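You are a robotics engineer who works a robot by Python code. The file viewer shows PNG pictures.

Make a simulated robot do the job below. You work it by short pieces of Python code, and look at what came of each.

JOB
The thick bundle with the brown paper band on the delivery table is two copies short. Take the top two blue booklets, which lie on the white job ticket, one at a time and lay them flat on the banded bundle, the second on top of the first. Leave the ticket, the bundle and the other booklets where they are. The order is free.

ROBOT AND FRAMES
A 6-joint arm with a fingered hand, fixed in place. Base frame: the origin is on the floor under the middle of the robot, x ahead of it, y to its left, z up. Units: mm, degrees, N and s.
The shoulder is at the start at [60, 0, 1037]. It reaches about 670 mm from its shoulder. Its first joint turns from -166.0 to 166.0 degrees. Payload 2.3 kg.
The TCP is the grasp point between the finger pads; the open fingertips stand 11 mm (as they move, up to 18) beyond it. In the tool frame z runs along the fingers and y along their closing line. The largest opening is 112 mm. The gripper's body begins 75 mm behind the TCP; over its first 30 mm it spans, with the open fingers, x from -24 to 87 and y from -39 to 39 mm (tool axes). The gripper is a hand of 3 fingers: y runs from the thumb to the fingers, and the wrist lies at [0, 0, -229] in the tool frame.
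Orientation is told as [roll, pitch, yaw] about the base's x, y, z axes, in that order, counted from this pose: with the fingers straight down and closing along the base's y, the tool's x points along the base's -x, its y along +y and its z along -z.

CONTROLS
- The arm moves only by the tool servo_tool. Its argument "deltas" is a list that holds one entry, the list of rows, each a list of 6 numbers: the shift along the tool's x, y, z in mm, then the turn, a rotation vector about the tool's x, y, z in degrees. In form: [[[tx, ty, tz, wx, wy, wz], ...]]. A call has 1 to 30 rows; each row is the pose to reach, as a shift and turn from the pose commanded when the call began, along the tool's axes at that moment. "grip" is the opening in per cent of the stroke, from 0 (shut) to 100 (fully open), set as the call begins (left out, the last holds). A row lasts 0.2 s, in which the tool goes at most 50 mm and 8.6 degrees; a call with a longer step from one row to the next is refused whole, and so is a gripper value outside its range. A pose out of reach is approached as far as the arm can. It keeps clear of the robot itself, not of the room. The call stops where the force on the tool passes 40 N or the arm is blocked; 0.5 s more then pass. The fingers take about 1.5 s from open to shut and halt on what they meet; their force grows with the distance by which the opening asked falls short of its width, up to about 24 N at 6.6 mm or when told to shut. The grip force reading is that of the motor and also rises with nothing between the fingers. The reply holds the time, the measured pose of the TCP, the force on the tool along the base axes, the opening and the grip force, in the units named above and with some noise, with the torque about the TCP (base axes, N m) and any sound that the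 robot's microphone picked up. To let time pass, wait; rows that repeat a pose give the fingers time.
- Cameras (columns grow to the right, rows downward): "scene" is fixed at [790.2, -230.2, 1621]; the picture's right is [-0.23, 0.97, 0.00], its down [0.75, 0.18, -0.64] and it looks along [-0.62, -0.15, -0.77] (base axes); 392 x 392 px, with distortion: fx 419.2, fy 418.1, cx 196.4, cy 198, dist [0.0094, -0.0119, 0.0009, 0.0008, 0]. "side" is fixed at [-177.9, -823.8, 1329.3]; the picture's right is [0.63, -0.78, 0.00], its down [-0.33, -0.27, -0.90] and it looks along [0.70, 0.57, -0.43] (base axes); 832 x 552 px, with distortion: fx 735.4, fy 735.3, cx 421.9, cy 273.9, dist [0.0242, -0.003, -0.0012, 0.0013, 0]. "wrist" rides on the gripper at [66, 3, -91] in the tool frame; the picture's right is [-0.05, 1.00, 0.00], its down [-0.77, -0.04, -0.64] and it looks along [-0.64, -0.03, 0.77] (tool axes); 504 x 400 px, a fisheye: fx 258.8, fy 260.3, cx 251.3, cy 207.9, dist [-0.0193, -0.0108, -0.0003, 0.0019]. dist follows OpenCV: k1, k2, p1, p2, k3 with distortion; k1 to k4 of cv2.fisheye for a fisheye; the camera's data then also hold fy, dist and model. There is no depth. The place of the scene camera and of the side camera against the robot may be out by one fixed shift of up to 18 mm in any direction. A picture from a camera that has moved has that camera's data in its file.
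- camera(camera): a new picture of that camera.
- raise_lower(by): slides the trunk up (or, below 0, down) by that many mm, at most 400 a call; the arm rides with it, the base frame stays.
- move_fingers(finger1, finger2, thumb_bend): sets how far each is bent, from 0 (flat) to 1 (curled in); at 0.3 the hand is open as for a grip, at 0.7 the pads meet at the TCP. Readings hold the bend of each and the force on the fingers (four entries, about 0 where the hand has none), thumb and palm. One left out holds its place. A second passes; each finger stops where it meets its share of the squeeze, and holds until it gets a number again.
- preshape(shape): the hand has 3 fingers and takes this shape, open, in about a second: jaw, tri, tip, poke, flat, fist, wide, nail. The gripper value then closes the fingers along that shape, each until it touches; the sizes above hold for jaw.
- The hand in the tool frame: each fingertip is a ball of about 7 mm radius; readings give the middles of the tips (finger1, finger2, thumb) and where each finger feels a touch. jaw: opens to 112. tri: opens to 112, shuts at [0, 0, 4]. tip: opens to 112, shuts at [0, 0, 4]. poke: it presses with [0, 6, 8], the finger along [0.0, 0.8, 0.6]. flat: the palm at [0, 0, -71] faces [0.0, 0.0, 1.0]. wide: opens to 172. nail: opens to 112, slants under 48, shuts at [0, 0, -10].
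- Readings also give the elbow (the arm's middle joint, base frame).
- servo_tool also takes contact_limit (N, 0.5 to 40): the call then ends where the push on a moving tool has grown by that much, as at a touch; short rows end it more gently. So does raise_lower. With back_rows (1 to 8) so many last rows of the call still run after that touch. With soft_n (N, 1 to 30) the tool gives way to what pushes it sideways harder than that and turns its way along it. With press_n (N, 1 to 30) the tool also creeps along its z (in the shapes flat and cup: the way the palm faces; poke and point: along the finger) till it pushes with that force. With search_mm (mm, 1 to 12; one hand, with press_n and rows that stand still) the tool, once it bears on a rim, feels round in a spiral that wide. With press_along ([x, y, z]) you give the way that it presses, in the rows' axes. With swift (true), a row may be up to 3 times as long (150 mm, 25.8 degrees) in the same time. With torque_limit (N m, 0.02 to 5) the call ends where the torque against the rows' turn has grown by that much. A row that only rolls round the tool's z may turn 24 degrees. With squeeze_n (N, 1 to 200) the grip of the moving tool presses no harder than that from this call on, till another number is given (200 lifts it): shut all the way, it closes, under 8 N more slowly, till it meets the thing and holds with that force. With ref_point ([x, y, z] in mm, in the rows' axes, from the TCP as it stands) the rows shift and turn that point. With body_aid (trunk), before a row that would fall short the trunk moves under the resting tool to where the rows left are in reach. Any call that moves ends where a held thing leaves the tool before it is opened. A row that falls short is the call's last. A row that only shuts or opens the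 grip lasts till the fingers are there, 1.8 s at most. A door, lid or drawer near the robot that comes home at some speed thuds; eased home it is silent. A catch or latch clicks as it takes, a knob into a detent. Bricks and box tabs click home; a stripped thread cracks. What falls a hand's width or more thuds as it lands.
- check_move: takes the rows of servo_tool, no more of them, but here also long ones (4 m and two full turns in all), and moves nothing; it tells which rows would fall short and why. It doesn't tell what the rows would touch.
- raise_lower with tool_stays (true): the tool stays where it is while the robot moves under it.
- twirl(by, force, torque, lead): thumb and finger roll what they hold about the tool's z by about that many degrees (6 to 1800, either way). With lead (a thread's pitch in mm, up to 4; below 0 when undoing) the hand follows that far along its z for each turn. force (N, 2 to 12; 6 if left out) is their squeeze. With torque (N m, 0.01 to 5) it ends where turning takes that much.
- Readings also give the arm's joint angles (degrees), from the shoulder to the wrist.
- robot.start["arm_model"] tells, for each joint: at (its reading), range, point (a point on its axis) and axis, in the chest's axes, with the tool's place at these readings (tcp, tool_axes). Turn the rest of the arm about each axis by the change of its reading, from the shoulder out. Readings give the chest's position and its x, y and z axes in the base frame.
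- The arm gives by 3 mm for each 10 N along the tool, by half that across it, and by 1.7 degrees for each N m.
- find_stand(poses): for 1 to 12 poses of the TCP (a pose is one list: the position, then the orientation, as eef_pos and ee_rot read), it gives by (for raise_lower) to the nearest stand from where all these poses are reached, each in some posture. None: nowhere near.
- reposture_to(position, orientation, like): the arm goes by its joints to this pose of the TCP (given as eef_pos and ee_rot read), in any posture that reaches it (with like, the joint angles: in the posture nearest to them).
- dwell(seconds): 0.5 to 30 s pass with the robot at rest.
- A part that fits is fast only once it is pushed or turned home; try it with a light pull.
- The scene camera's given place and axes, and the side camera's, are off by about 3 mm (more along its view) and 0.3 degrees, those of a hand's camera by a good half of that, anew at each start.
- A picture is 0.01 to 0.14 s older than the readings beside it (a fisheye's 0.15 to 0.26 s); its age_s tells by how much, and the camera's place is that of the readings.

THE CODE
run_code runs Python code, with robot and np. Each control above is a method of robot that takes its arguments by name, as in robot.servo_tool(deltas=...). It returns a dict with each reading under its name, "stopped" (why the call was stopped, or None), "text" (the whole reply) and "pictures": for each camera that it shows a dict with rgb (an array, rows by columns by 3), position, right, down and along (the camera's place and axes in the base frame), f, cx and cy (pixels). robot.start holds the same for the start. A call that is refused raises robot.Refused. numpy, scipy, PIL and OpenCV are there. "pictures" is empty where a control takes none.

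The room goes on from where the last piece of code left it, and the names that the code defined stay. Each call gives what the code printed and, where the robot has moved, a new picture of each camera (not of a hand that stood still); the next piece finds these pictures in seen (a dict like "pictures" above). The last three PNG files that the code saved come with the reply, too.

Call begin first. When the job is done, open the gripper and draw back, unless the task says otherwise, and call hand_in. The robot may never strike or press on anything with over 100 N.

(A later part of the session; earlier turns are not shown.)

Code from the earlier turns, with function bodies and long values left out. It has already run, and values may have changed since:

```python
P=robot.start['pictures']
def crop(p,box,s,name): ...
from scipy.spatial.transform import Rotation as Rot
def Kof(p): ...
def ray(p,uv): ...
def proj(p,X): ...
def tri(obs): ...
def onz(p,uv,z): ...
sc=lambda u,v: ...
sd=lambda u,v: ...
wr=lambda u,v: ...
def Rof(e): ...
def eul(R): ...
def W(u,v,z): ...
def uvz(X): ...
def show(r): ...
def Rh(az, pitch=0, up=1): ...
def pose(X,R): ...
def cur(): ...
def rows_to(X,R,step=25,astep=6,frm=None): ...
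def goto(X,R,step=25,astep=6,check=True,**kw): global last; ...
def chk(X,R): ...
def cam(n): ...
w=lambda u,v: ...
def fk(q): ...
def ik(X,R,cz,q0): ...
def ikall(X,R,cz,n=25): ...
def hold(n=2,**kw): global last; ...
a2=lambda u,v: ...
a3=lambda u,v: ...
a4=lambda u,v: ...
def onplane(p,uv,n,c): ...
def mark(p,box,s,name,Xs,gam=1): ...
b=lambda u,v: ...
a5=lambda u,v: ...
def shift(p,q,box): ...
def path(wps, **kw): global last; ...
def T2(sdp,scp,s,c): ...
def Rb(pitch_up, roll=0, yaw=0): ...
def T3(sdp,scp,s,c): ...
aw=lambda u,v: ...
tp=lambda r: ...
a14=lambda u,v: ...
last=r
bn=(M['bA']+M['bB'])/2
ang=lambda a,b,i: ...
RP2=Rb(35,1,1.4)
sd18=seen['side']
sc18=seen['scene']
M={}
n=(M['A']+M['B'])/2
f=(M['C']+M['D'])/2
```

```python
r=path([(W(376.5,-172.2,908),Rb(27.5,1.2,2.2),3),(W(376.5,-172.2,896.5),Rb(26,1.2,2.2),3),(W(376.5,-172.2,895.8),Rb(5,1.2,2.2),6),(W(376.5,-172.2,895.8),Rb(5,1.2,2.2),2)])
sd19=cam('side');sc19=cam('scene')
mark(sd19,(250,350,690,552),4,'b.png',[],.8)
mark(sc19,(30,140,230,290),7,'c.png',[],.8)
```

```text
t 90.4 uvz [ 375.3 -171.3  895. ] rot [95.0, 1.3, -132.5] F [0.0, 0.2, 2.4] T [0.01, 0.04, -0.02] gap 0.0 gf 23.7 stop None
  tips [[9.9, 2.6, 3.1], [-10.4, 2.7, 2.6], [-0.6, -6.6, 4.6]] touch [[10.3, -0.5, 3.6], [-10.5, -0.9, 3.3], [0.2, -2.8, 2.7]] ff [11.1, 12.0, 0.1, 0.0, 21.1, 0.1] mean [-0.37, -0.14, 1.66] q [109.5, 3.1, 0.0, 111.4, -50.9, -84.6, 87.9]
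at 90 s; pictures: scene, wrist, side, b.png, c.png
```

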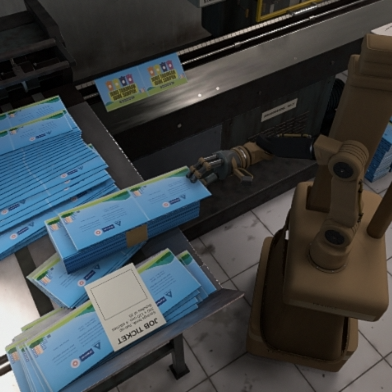

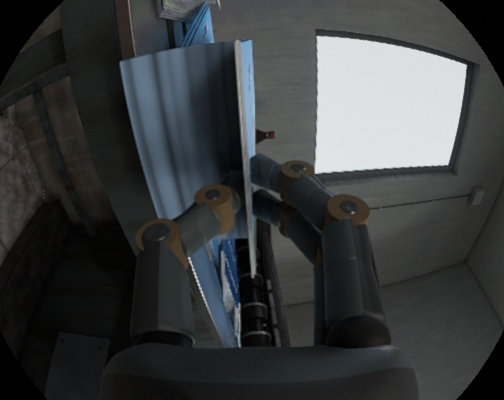

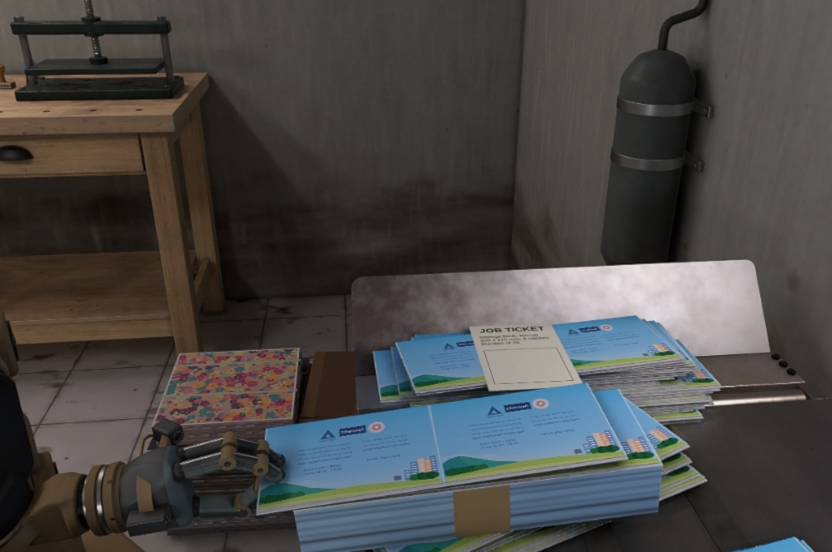

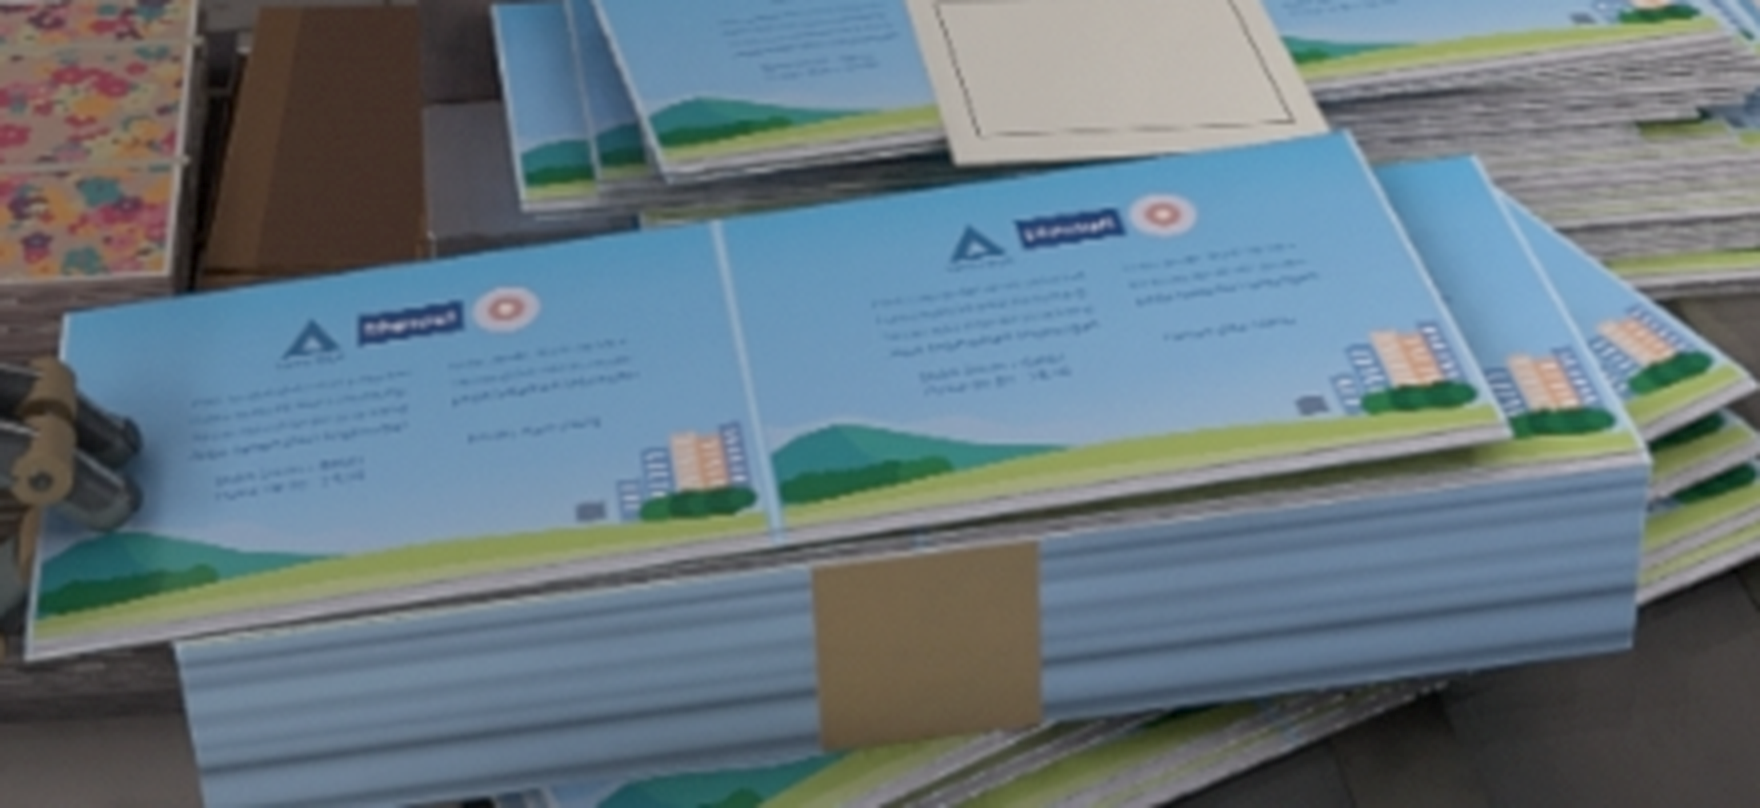

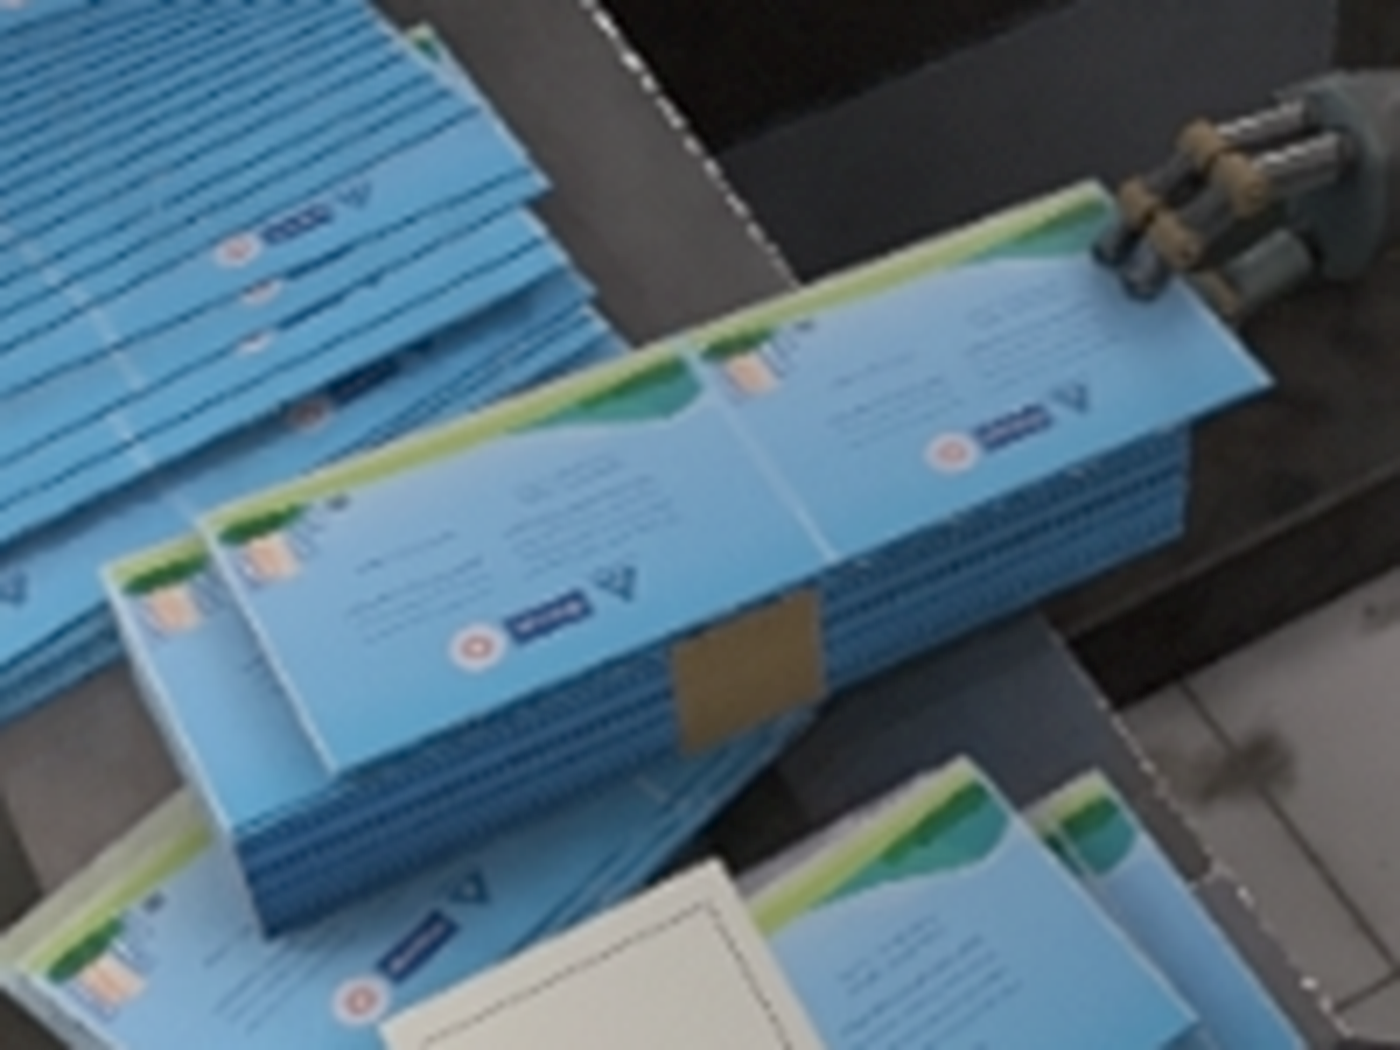

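```python
rows=[[0,1.0,0,-2,0,0],[0,2.0,0,-3.5,0,0],[0,2.0,0,-3.5,0,0]]
# sign check: turning about tool x by this amount must pitch the fingers down
Rt=cur()[1]@Rot.from_rotvec([-3.5,0,0],degrees=True).as_matrix()
if Rt[2,2]>cur()[1][2,2]: rows=[[a[0],a[1],a[2],-a[3],0,0] for a in rows]
r=robot.servo_tool(deltas=[rows]);last=r;show(r);print(r.get('mean force'))
r=hold(2,grip=20);show(r)
RQ=Rb(-5,1.4,-0.1)
r=path([(W(343,-171,896.5),Rb(1,1.2,1.5),3),(W(343,-163,878.7),RQ,2),(W(343,-163,878.7),RQ,1)])
```

```text
t 91.6 uvz [ 374.5 -172.7  896.4] rot [91.6, 1.1, -132.7] F [-0.7, 0.4, 0.7] T [0.02, -0.01, 0.02] gap 0.0 gf 24.1 stop None
None
t 93.2 uvz [ 375.5 -171.3  896.7] rot [91.6, 1.1, -132.7] F [0.3, -0.4, 0.3] T [0.02, -0.01, 0.02] gap 21.6 gf 0.0 stop None
t 94.9 uvz [ 342.5 -162.8  878.8] rot [85.0, 1.5, -134.8] F [-0.1, 0.2, 0.7] T [-0.04, 0.02, -0.02] gap 22.3 gf 0.1 stop None
  tips [[9.7, 18.4, 4.5], [-9.9, 17.9, 3.8], [0.1, -19.1, 4.0]] touch None ff [0.0, 0.0, 0.0, 0.1, 0.0, 0.0] mean None q [115.3, -5.0, 0.0, 114.4, -64.6, -82.9, 96.6]
at 95 s; pictures: scene, wrist, side
```

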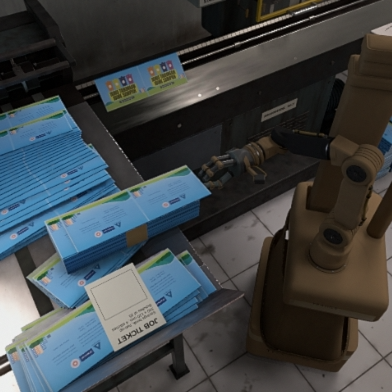

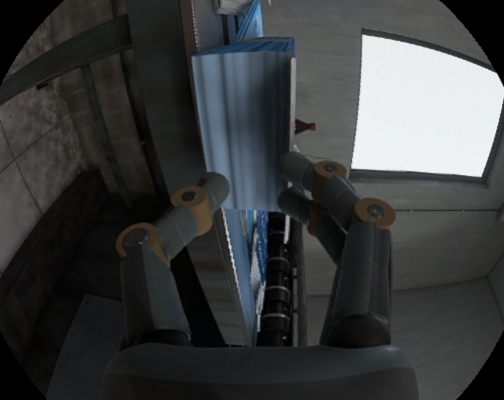

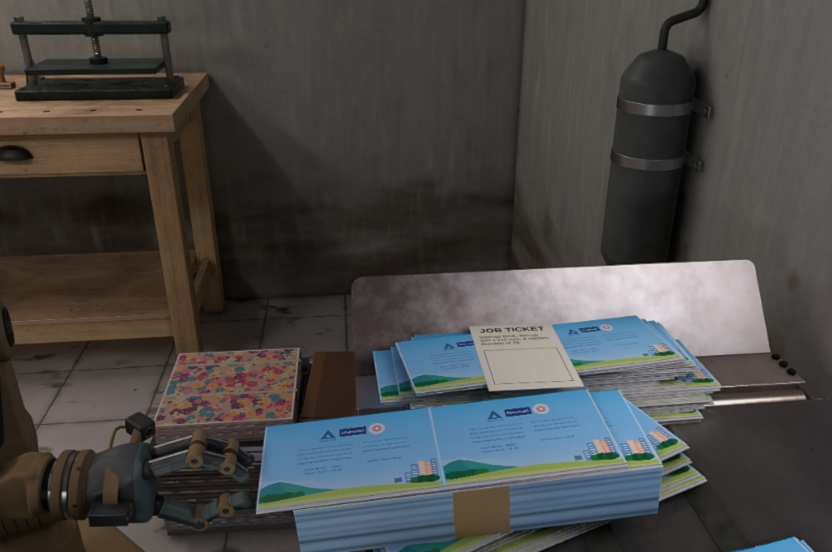

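```python
w20=seen['wrist'];sd20=seen['side'];sc20=seen['scene']
print([uvz(t) for t in tp(last)])
mark(w20,(180,20,360,270),5,'a.png',tp(last),.7)
mark(sd20,(250,350,690,552),4,'b.png',[],.8)
mark(sc20,(30,140,230,290),7,'c.png',[],.8)
print('bundle',shift(P['side'],sd20,(455,490,530,530)))
```

```text
[array([ 348.6, -153.5,  897. ]), array([ 347.9, -173.1,  896. ]), array([ 344.8, -162.2,  859.4])]
bundle (-9.5, 4.5, 0.99)
at 95 s; pictures: a.png, b.png, c.png
```

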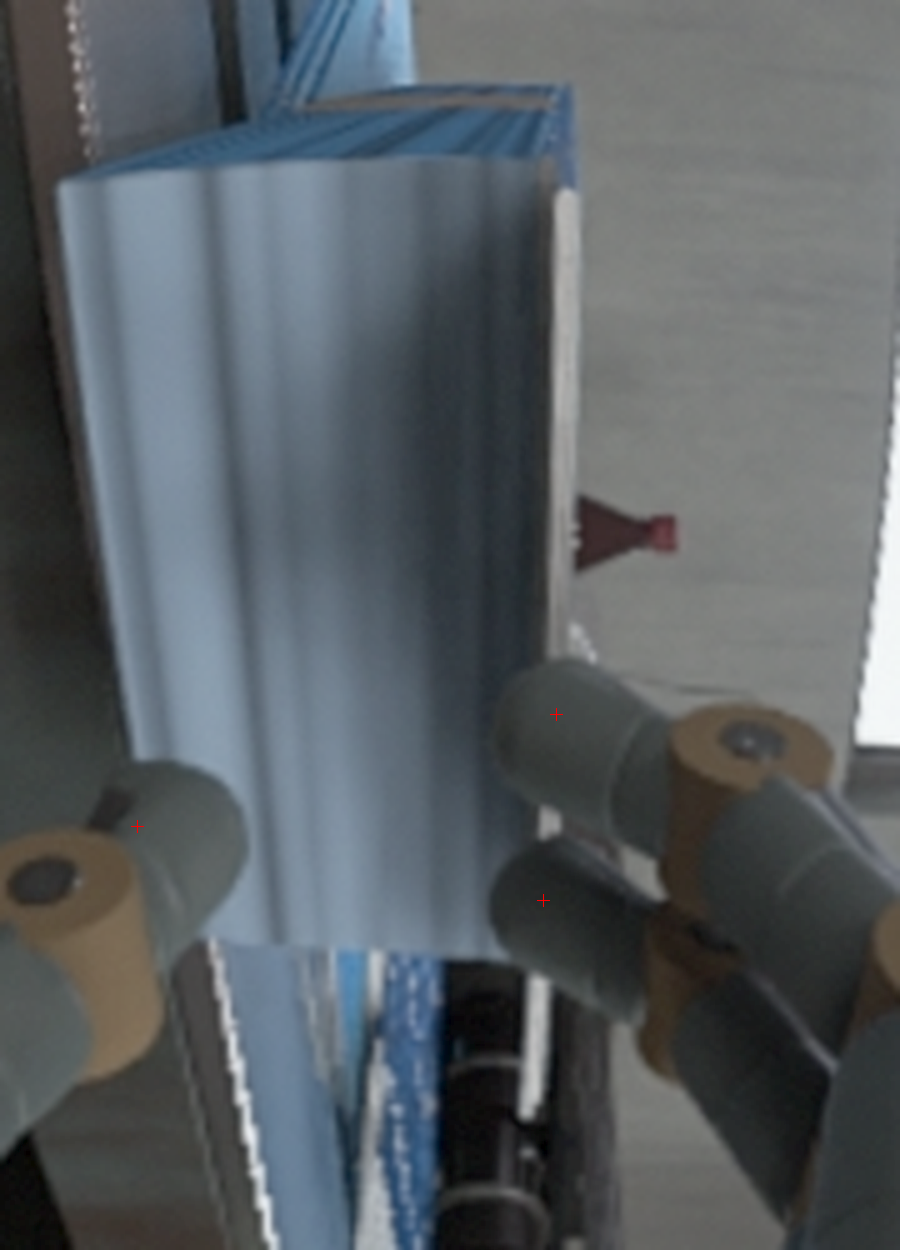

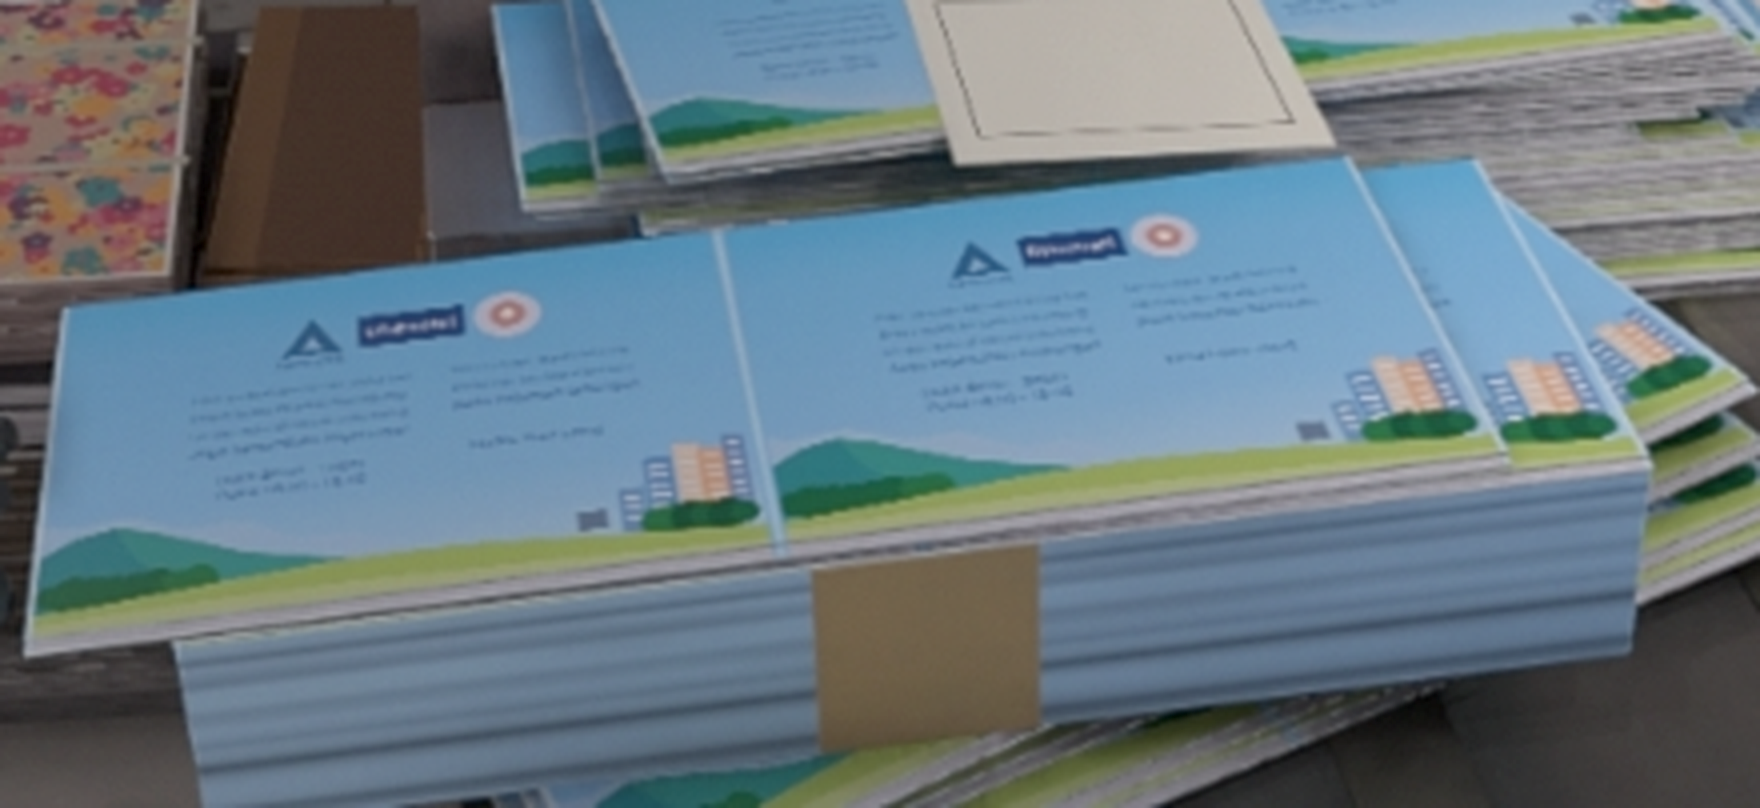

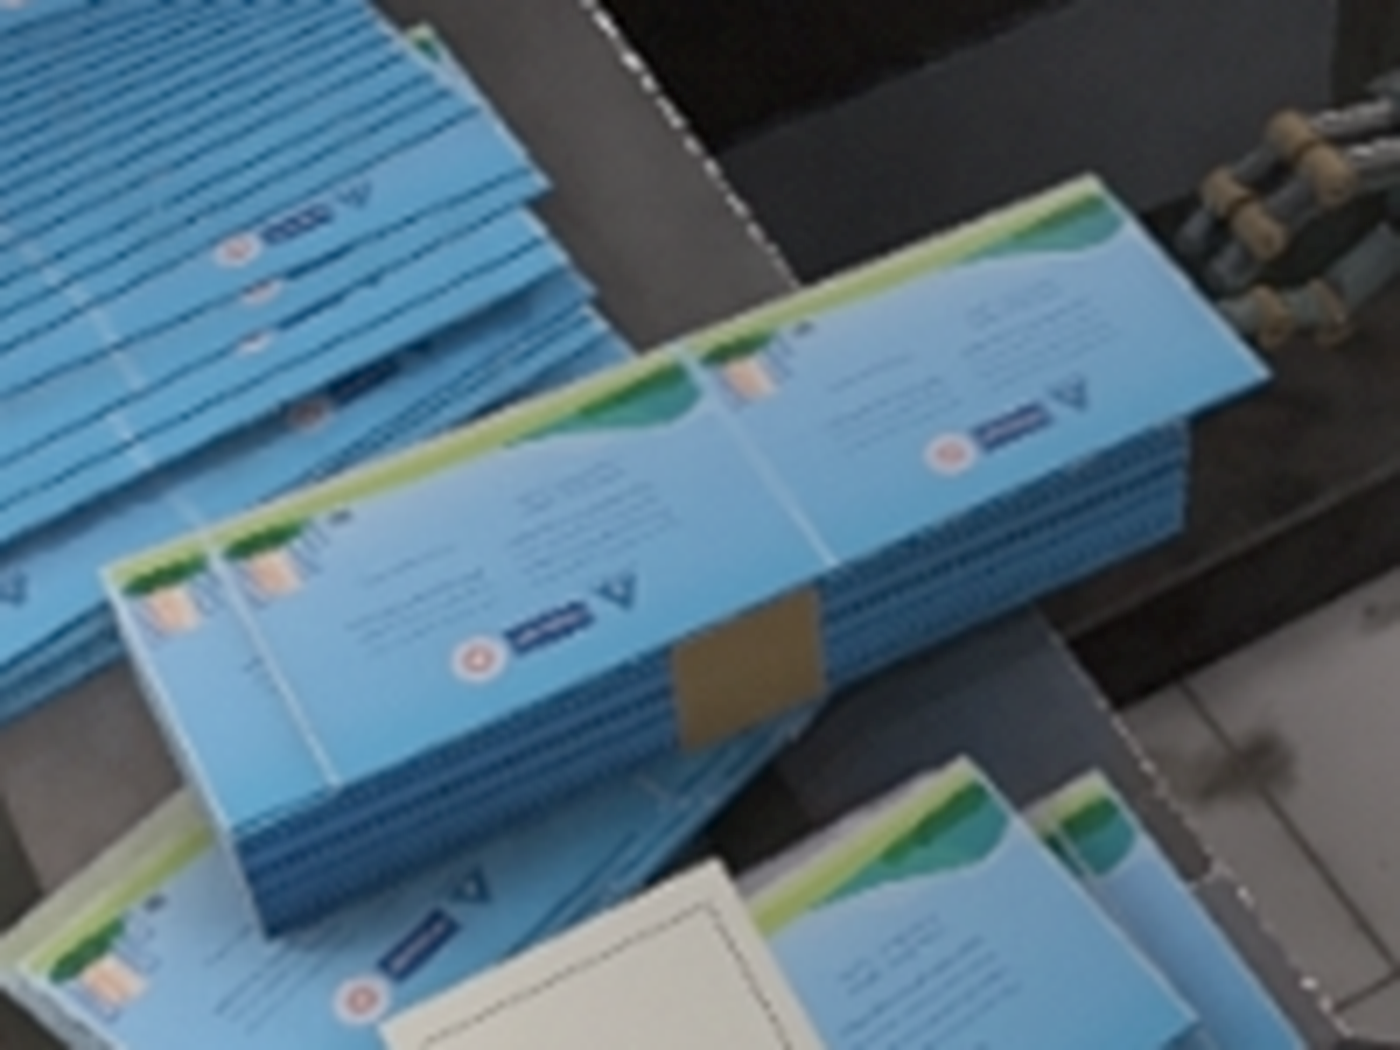

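```python
r=path([(W(348,-163.3,878.7),RQ,1),(W(380,-163.3,880.8),RQ,8)],contact_limit=2.5)
```

```text
t 97.1 uvz [ 379.9 -163.2  880.9] rot [85.0, 1.5, -135.2] F [1.0, 0.2, 0.2] T [0.02, -0.01, 0.02] gap 22.4 gf 0.0 stop None
  tips [[9.7, 18.4, 4.5], [-9.9, 17.9, 3.8], [0.1, -19.1, 4.0]] touch None ff [0.1, 0.1, 0.0, 0.0, 0.1, 0.0] mean None q [106.5, -1.6, 0.0, 110.0, -65.6, -72.0, 93.1]
at 97 s; pictures: scene, wrist, side
```

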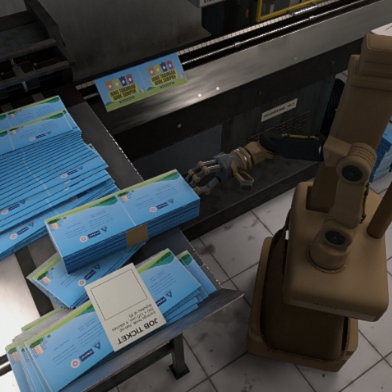

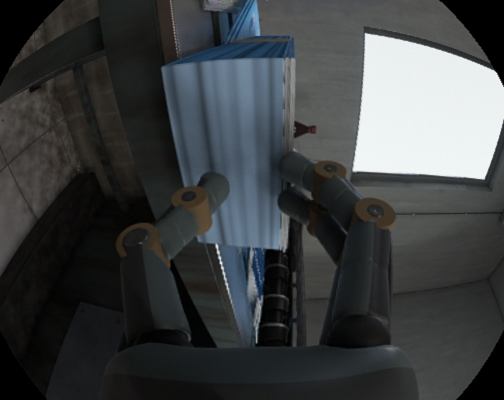

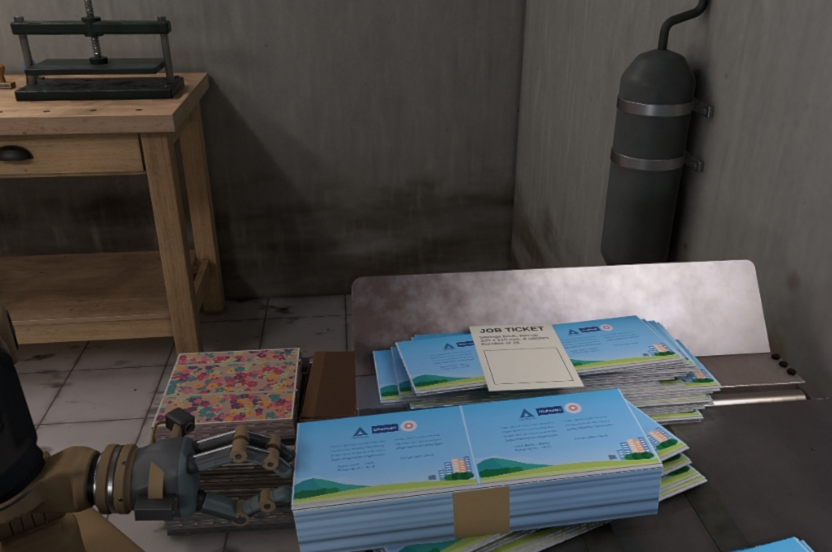

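```python
r=path([(W(345,-163,881),RQ,3)])
r=robot.raise_lower(by=220);last=r;show(r)
r=hold(1,grip=100);show(r)
sa=cam('side');robot.dwell(seconds=4);sb=cam('side');scb=cam('scene')
for q in (sa,sb): print('bundle',shift(P['side'],q,(455,490,530,530)),'ticket',shift(P['side'],q,(475,325,550,335)),'under',shift(P['side'],q,(672,425,712,490)),'pile',shift(P['side'],q,(640,330,700,385)),'top',shift(sa,q,(330,425,440,480)))
mark(sb,(270,300,730,552),4,'b.png',[],.8)
mark(scb,(0,150,260,392),5,'c.png',[],.8)
```

```text
t 98.7 uvz [ 345.1 -163.4  881.7] rot [85.0, 1.5, -135.2] F [0.2, -0.2, -0.6] T [0.0, 0.03, -0.02] gap 22.4 gf 0.1 stop None
  tips [[9.7, 18.4, 4.5], [-9.9, 17.9, 3.8], [0.1, -19.1, 4.0]] touch None ff [0.1, 0.0, 0.1, 0.0, 0.1, 0.0] mean None q [114.7, -5.4, 0.0, 113.8, -65.0, -81.6, 97.0]
t 101.8 uvz [ 344.5 -163.8 1099.1] rot [85.0, 1.5, -135.2] F [-0.3, -0.2, 0.0] T [0.0, 0.02, 0.03] gap 22.4 gf 0.1 stop None
t 103.5 uvz [ 344.5 -163.8 1099.5] rot [85.0, 1.5, -135.2] F [0.3, -0.2, -0.1] T [0.0, -0.02, 0.01] gap 110.4 gf 0.1 stop None
bundle (-10.0, 4.75, 0.99) ticket (-0.75, -1.75, 0.84) under (-1.5, -0.5, 0.79) pile (-1.5, -0.5, 0.95) top (0.0, 0.0, 1.0)
bundle (-10.0, 4.75, 0.99) ticket (-0.75, -1.75, 0.84) under (-1.5, -0.5, 0.79) pile (-1.5, -0.5, 0.95) top (0.0, 0.0, 1.0)
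at 107 s; pictures: scene, wrist, side, b.png, c.png
```

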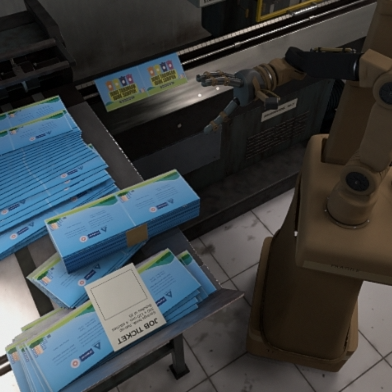

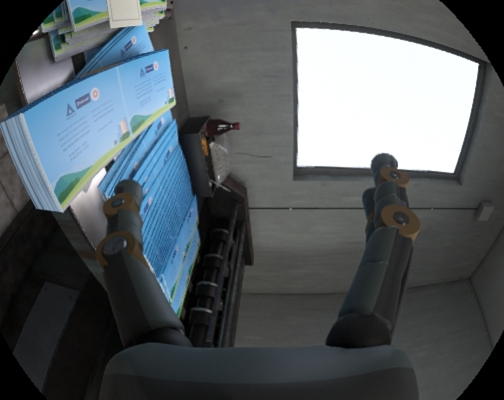

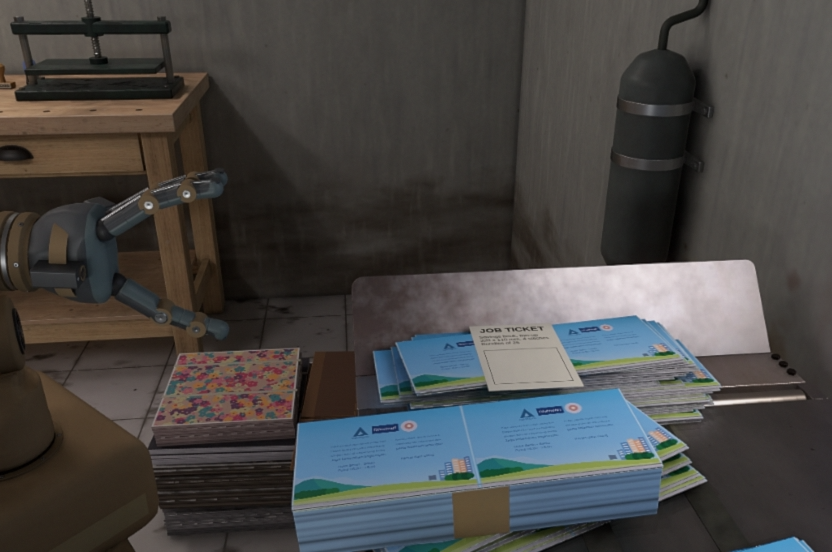

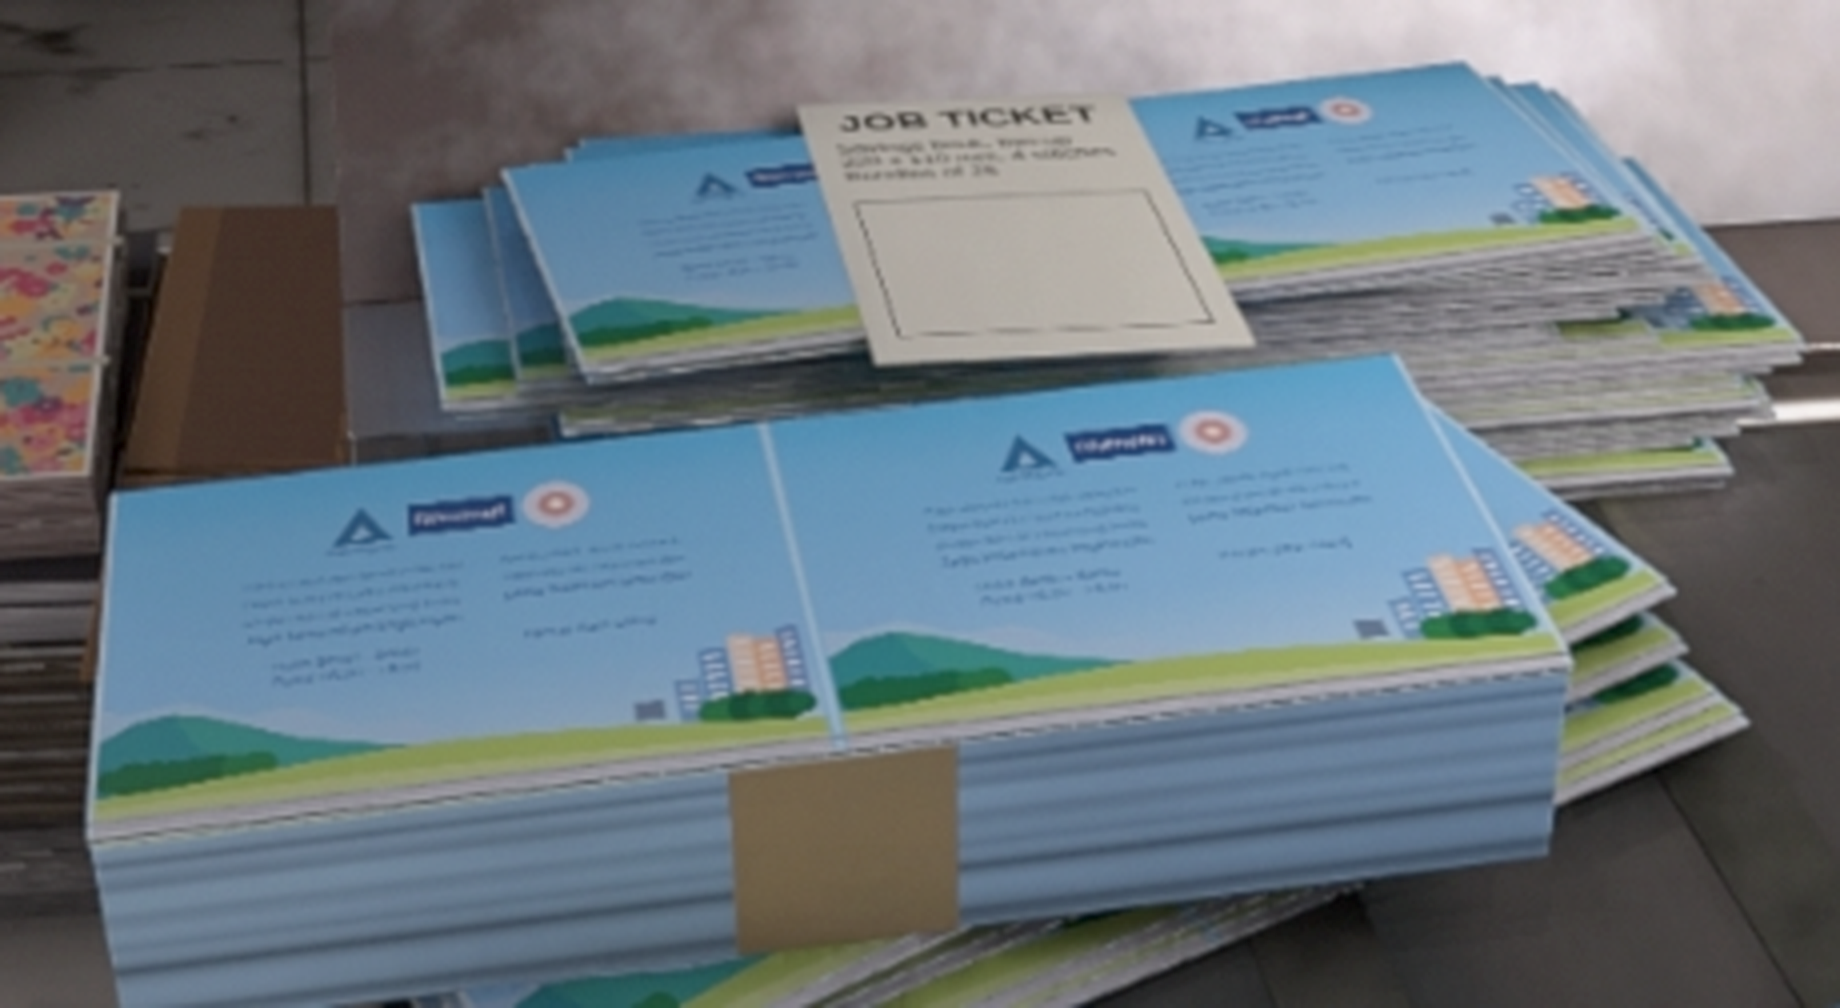

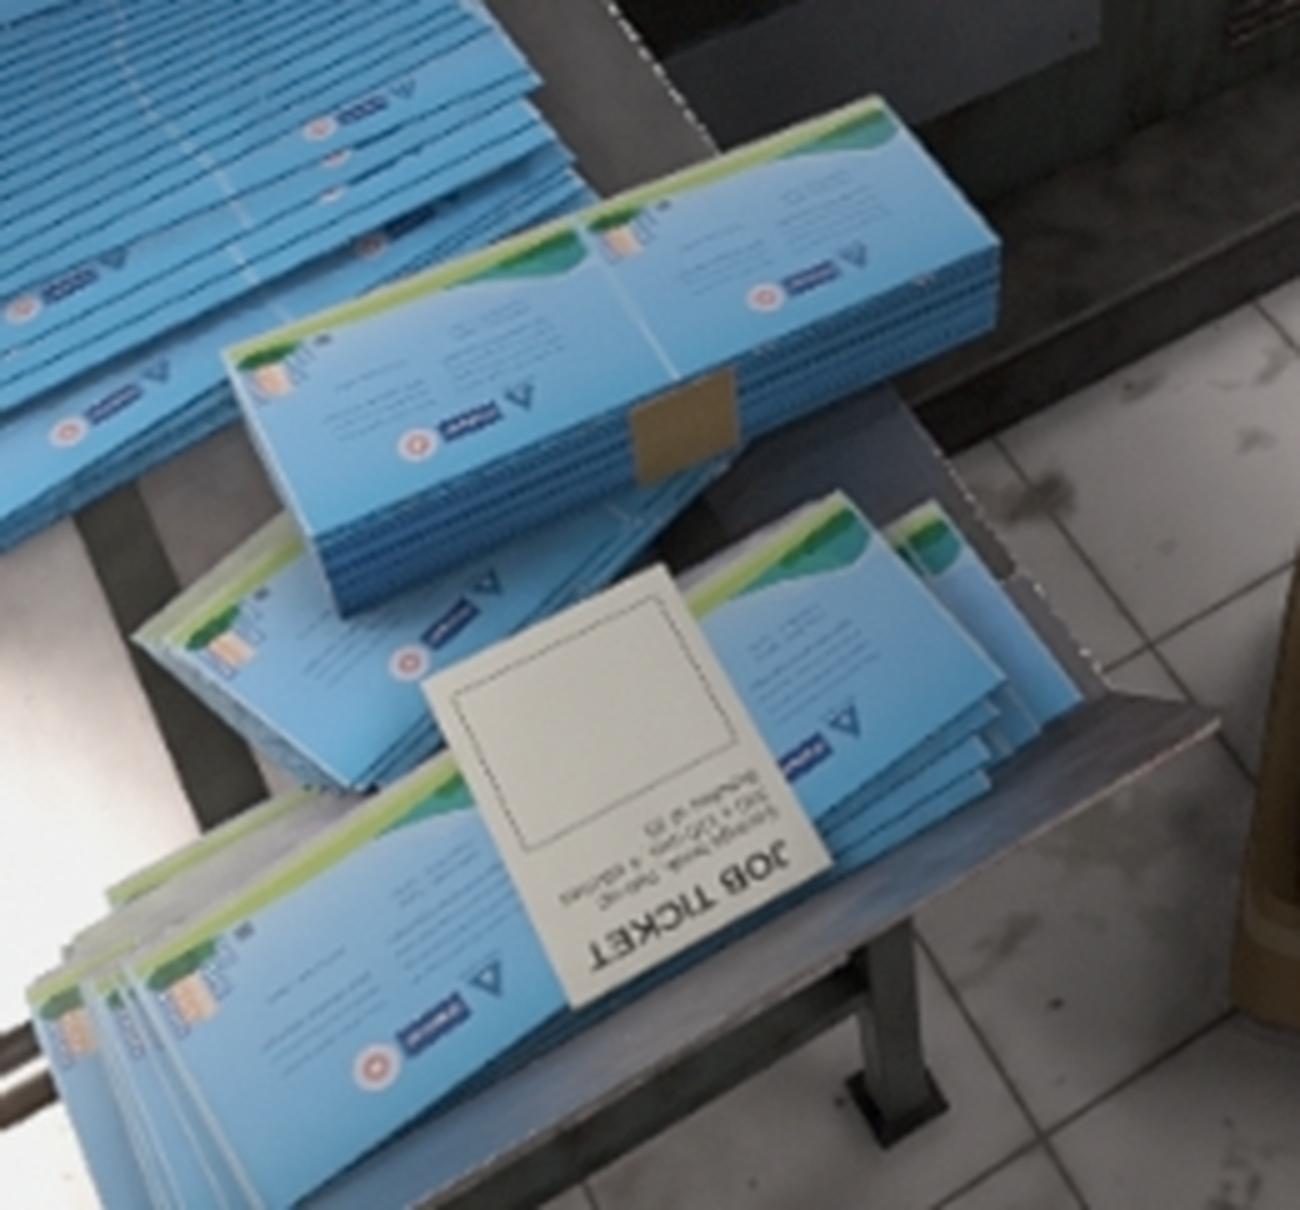

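Request:
hand_in()

```text
Handed in.
```

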